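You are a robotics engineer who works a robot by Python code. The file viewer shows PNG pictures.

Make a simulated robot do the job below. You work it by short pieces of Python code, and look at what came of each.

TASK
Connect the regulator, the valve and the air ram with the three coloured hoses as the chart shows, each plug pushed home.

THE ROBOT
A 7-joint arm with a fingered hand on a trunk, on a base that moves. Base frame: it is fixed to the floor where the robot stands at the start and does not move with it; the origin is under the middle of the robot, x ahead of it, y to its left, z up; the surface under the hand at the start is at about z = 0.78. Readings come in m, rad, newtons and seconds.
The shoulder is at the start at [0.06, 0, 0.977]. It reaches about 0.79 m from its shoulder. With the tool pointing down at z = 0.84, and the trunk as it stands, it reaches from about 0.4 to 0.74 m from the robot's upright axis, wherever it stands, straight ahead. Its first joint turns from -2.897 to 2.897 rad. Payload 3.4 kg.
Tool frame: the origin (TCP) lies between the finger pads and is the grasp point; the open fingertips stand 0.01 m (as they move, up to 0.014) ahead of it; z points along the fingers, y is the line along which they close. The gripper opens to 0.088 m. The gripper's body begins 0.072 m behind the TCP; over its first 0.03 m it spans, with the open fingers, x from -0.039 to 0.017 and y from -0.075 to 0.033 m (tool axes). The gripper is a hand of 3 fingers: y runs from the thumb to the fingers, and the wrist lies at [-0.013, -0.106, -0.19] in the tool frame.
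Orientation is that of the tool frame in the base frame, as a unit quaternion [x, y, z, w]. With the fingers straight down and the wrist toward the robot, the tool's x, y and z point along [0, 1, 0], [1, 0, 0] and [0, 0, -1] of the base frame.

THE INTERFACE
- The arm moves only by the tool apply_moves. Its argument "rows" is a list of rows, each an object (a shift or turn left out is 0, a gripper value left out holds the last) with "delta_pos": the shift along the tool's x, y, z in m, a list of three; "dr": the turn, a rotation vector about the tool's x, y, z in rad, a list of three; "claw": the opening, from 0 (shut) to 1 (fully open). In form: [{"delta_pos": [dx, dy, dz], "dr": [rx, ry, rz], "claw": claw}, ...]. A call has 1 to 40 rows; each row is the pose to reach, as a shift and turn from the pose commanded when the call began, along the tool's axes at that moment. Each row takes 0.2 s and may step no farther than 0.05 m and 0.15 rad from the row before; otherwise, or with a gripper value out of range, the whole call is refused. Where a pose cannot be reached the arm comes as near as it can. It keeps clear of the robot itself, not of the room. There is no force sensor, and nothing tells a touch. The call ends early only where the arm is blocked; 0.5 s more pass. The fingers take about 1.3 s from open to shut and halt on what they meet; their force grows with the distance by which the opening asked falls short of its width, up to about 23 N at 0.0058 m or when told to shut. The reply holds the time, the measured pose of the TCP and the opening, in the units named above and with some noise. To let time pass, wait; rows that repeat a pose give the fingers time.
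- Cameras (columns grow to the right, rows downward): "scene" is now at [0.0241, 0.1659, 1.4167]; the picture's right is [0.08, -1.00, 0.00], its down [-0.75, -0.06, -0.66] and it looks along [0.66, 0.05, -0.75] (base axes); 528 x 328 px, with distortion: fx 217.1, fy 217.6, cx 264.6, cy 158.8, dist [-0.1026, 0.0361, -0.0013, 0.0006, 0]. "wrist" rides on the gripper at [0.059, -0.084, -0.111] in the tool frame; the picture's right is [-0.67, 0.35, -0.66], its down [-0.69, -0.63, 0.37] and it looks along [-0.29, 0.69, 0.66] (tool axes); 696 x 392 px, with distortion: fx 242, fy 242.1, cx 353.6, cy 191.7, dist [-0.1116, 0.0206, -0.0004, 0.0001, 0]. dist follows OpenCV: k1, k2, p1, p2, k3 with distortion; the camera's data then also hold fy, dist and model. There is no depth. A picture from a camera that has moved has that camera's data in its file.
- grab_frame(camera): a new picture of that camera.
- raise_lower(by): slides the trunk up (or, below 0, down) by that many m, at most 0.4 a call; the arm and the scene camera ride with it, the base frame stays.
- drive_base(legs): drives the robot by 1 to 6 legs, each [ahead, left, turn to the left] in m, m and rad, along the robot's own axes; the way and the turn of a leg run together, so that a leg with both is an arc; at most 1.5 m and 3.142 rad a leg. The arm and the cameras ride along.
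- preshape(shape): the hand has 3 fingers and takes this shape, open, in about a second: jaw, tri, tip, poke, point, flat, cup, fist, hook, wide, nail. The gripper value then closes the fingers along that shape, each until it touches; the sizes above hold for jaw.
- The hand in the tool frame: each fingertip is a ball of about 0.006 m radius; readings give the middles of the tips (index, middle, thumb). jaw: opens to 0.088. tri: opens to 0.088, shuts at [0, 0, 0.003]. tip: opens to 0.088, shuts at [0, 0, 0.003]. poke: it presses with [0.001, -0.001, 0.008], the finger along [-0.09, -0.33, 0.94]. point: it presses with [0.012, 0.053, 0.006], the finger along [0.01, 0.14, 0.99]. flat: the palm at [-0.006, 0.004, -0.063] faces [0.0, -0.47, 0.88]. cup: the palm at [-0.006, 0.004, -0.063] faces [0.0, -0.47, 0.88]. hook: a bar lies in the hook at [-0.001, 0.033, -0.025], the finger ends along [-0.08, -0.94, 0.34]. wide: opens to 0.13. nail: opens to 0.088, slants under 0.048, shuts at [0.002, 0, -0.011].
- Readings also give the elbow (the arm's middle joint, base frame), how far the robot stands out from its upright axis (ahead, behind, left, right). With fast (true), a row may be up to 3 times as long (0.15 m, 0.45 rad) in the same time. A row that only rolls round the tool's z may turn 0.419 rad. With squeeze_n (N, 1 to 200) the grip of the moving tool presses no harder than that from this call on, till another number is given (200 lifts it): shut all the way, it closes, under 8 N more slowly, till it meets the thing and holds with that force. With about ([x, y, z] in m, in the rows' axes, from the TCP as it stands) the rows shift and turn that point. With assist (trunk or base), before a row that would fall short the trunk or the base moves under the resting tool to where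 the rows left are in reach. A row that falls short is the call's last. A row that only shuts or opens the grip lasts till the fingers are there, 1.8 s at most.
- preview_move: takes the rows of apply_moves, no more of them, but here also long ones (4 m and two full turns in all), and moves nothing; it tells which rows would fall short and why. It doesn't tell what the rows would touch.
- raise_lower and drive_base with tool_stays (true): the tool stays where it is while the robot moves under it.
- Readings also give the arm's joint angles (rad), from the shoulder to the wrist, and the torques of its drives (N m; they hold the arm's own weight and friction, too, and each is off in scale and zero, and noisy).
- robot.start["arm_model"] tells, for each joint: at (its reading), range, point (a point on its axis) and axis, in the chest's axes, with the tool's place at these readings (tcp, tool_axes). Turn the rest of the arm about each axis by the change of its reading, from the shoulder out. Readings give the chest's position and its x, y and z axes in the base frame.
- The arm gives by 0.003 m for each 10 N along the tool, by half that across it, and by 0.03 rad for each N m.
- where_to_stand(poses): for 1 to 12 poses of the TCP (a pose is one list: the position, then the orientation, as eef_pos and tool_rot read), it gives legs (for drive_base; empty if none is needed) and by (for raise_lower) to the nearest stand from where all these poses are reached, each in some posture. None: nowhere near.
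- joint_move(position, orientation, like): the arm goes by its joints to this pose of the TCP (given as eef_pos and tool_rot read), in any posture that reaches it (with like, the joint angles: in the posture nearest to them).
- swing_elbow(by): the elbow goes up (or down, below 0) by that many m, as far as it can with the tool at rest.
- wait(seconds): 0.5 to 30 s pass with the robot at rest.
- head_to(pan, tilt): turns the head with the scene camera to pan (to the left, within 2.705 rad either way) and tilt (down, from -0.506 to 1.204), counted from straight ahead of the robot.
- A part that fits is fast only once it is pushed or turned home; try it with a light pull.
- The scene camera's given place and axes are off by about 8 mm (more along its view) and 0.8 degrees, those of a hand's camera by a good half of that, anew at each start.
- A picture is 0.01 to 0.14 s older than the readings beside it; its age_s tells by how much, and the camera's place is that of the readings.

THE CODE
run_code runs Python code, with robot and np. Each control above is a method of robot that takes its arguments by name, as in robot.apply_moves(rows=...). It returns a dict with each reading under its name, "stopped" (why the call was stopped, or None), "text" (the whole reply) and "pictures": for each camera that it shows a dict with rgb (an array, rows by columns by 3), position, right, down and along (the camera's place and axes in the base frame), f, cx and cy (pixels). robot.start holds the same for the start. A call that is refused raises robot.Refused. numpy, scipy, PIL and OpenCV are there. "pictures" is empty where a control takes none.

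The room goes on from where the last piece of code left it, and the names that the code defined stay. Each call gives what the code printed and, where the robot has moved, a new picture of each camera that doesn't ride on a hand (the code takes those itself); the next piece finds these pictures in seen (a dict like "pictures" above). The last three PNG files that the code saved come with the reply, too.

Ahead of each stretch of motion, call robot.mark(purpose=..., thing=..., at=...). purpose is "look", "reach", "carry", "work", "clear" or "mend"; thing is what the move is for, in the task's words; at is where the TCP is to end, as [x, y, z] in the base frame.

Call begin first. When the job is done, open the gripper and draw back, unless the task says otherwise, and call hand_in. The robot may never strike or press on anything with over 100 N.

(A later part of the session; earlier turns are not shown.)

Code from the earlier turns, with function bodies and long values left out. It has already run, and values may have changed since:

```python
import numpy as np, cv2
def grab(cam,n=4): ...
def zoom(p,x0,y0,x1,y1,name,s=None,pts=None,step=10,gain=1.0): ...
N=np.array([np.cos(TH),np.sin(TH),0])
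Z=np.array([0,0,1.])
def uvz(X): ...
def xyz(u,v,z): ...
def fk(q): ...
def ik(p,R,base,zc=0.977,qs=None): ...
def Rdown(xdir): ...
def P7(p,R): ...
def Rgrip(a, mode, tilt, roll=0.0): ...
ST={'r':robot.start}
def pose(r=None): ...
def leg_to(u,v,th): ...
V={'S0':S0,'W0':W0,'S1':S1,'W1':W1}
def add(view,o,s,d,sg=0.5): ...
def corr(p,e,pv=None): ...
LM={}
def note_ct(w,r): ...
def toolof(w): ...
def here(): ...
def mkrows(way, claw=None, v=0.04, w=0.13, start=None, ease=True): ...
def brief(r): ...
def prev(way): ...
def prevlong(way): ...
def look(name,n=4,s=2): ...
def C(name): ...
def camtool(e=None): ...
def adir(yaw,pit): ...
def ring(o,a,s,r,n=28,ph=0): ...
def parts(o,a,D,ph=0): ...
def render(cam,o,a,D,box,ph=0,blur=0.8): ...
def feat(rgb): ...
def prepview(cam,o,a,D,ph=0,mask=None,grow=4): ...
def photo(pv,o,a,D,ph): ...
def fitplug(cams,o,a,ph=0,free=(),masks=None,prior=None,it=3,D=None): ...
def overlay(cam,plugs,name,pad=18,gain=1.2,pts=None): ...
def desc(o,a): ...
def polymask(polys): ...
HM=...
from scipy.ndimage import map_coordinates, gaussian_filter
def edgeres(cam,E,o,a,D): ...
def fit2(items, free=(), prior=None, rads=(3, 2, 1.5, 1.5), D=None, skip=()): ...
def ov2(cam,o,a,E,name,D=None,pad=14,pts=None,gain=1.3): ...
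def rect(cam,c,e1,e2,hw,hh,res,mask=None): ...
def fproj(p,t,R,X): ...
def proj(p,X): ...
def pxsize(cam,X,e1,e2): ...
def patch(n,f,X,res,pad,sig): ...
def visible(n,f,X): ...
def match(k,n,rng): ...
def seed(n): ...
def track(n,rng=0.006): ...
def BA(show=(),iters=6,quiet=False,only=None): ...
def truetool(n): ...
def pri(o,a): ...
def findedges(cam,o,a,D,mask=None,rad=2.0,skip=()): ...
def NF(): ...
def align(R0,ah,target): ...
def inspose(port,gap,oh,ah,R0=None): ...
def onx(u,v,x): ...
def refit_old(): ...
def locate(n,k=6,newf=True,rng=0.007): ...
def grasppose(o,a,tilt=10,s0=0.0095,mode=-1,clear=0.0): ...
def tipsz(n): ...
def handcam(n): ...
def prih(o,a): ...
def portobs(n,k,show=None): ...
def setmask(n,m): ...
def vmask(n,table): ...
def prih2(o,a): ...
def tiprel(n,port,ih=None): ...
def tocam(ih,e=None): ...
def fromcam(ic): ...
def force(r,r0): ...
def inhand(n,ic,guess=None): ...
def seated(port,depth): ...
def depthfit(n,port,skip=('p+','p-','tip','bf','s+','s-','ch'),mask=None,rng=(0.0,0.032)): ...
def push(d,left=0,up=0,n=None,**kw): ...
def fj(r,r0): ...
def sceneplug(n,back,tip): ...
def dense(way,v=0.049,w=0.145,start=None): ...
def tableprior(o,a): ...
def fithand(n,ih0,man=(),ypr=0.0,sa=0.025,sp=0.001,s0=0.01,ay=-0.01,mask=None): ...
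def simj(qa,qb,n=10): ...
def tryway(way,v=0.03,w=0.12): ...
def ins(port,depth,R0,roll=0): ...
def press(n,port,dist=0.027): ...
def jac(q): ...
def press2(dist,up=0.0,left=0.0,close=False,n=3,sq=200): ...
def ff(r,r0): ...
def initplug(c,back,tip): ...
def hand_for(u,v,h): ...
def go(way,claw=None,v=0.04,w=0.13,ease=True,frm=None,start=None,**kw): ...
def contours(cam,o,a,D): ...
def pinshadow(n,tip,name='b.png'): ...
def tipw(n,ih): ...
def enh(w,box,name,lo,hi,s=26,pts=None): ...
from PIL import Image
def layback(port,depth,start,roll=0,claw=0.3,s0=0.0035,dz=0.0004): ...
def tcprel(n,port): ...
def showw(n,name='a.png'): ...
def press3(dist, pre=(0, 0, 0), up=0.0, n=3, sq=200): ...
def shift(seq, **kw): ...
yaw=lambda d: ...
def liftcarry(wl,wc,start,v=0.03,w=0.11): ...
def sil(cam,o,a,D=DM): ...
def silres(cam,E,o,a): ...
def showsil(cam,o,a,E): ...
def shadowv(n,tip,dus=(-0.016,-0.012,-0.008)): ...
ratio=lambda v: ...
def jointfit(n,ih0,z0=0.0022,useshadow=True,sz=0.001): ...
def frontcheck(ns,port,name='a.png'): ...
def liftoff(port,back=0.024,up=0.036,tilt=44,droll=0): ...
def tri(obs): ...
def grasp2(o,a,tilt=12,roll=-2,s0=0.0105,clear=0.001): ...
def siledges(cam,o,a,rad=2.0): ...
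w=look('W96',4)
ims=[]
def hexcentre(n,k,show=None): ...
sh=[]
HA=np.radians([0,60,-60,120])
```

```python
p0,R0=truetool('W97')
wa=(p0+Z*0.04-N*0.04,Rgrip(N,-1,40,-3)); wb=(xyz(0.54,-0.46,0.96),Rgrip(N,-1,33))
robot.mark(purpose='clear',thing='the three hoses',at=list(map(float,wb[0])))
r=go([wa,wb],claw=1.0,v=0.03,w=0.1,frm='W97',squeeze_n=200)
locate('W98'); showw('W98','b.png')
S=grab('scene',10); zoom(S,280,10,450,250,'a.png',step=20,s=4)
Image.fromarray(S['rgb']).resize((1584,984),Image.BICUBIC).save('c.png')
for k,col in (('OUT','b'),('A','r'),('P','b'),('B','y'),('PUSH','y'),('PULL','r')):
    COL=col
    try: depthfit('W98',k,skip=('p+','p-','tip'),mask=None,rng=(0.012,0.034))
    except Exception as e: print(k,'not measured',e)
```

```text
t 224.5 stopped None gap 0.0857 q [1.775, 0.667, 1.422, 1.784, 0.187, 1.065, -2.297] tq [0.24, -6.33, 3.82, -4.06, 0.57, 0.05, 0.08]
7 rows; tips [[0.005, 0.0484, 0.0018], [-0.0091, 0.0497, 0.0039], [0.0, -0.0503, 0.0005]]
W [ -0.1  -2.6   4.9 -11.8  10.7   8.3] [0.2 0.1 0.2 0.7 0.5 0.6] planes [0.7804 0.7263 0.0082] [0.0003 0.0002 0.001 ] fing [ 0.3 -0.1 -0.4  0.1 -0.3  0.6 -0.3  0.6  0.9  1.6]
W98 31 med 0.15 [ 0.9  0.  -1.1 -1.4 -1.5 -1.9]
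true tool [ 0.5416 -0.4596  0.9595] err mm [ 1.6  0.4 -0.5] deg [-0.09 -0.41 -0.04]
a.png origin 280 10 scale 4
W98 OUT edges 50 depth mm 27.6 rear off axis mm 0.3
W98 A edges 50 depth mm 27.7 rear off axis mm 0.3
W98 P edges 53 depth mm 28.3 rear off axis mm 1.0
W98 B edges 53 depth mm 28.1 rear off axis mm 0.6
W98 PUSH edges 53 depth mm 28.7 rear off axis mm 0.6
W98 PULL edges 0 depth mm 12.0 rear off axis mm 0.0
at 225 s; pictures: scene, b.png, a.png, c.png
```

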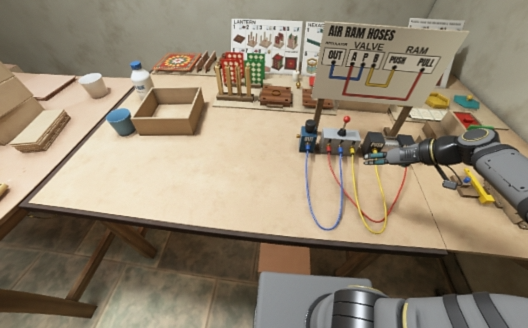

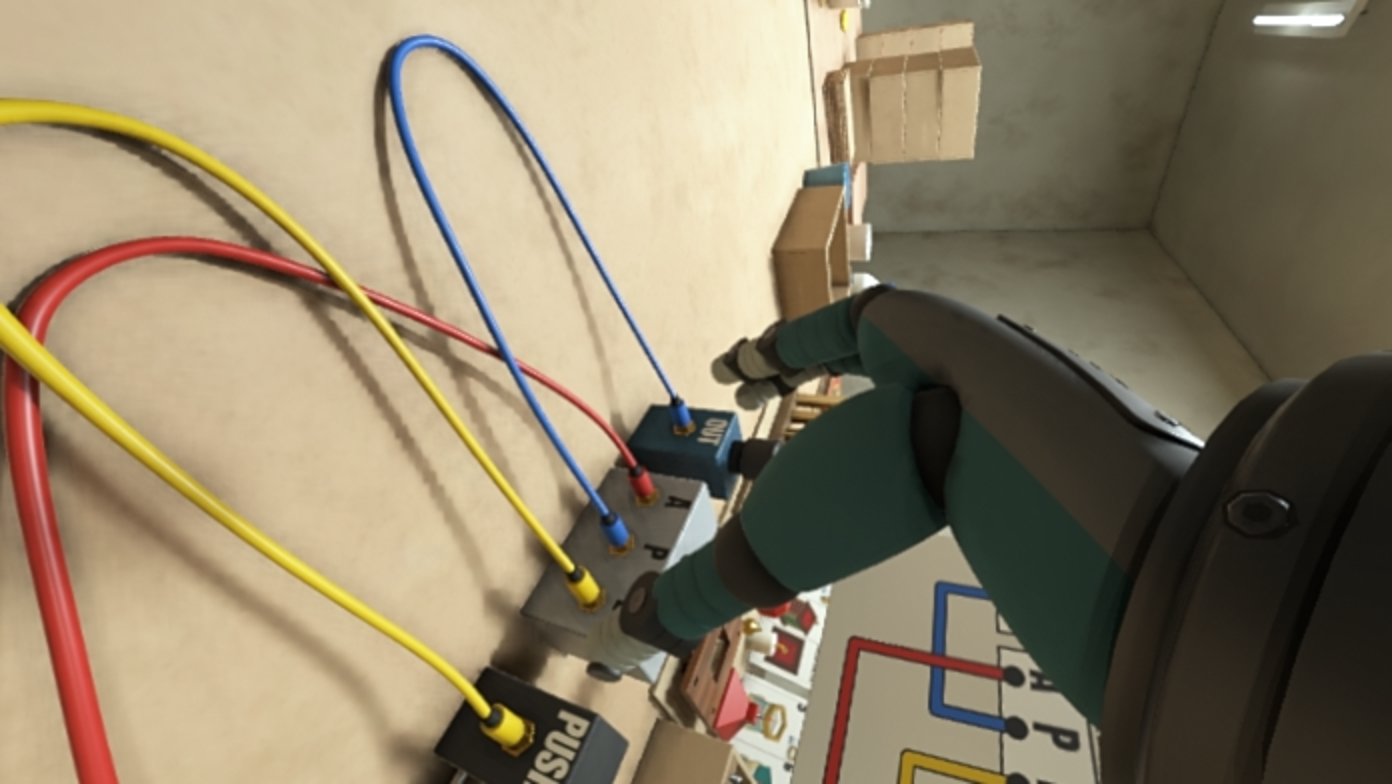

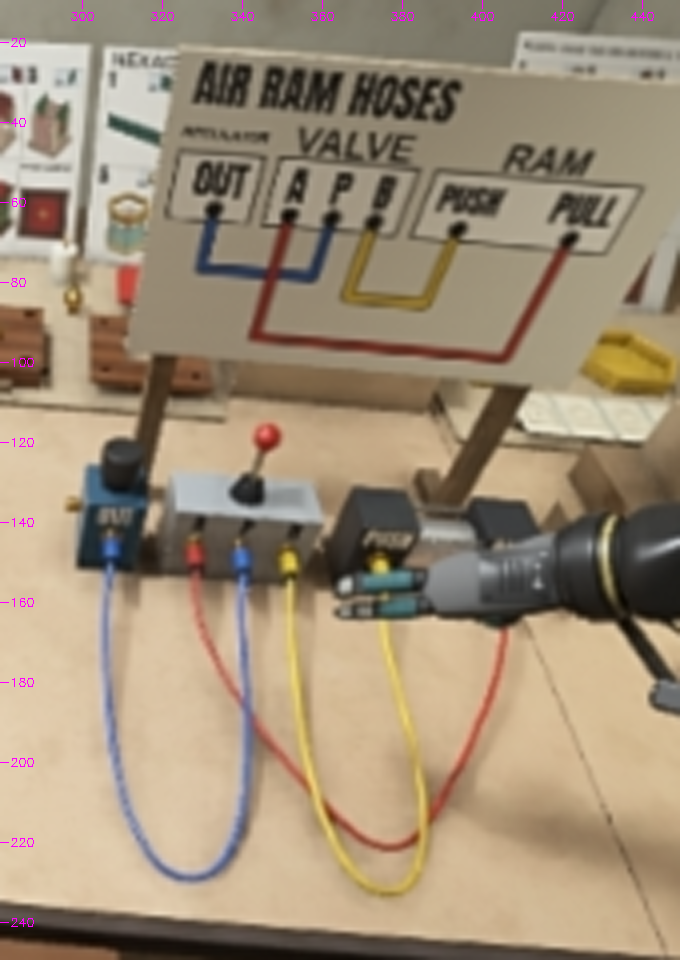

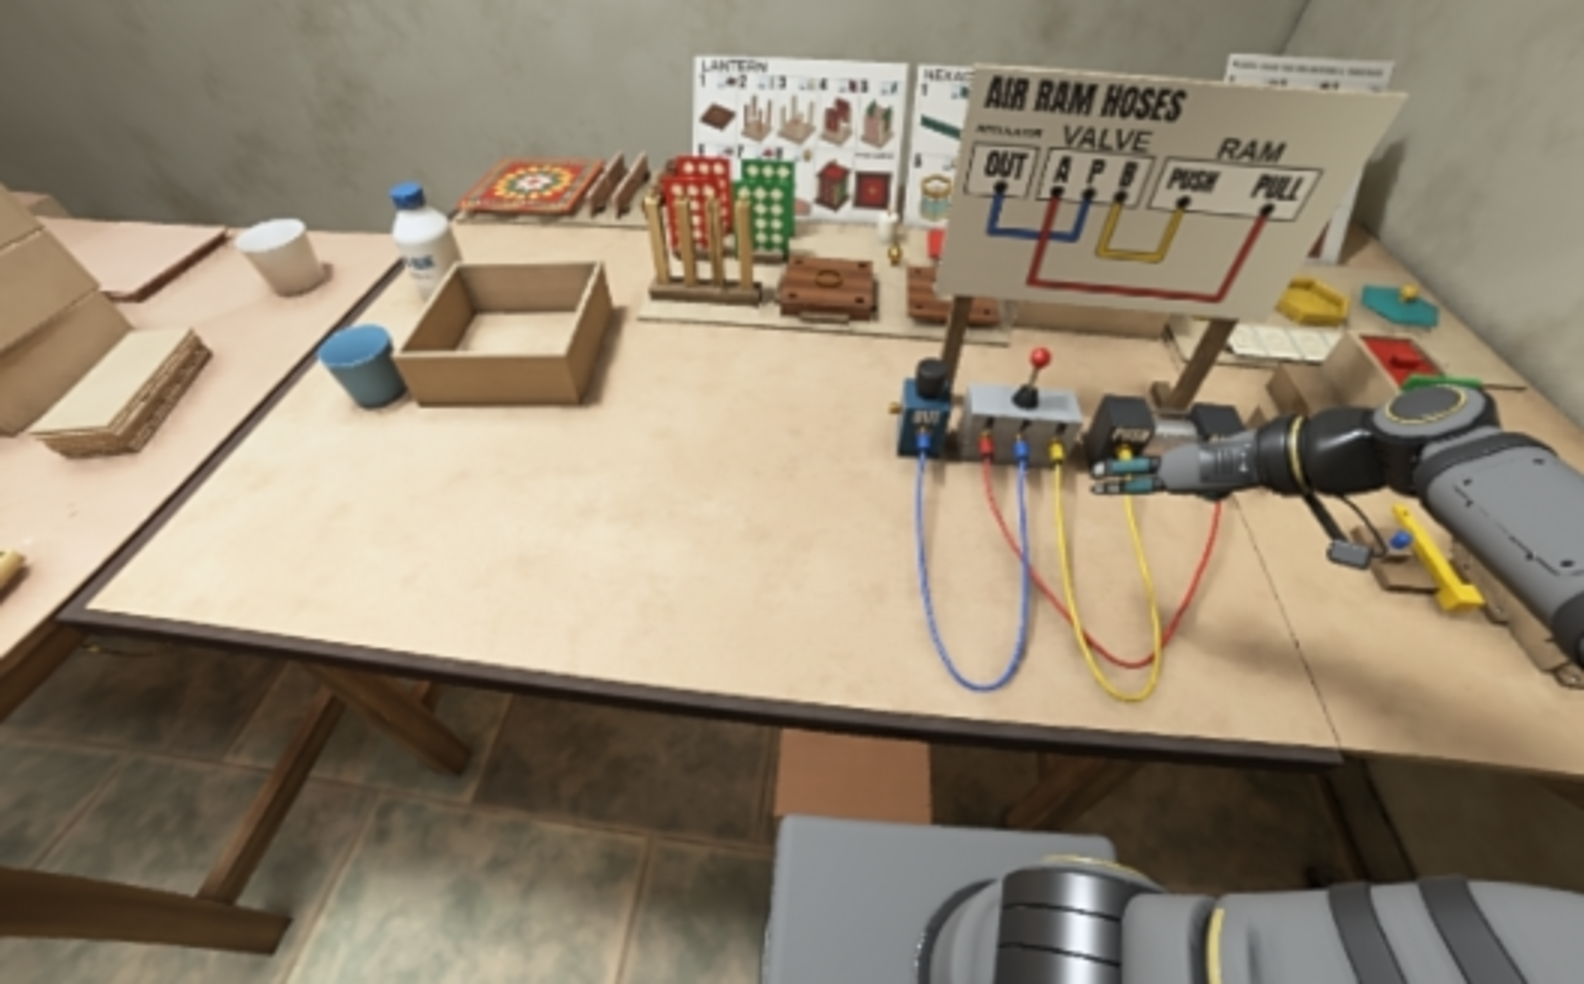

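Request:
hand_in()

```text
Handed in.
```

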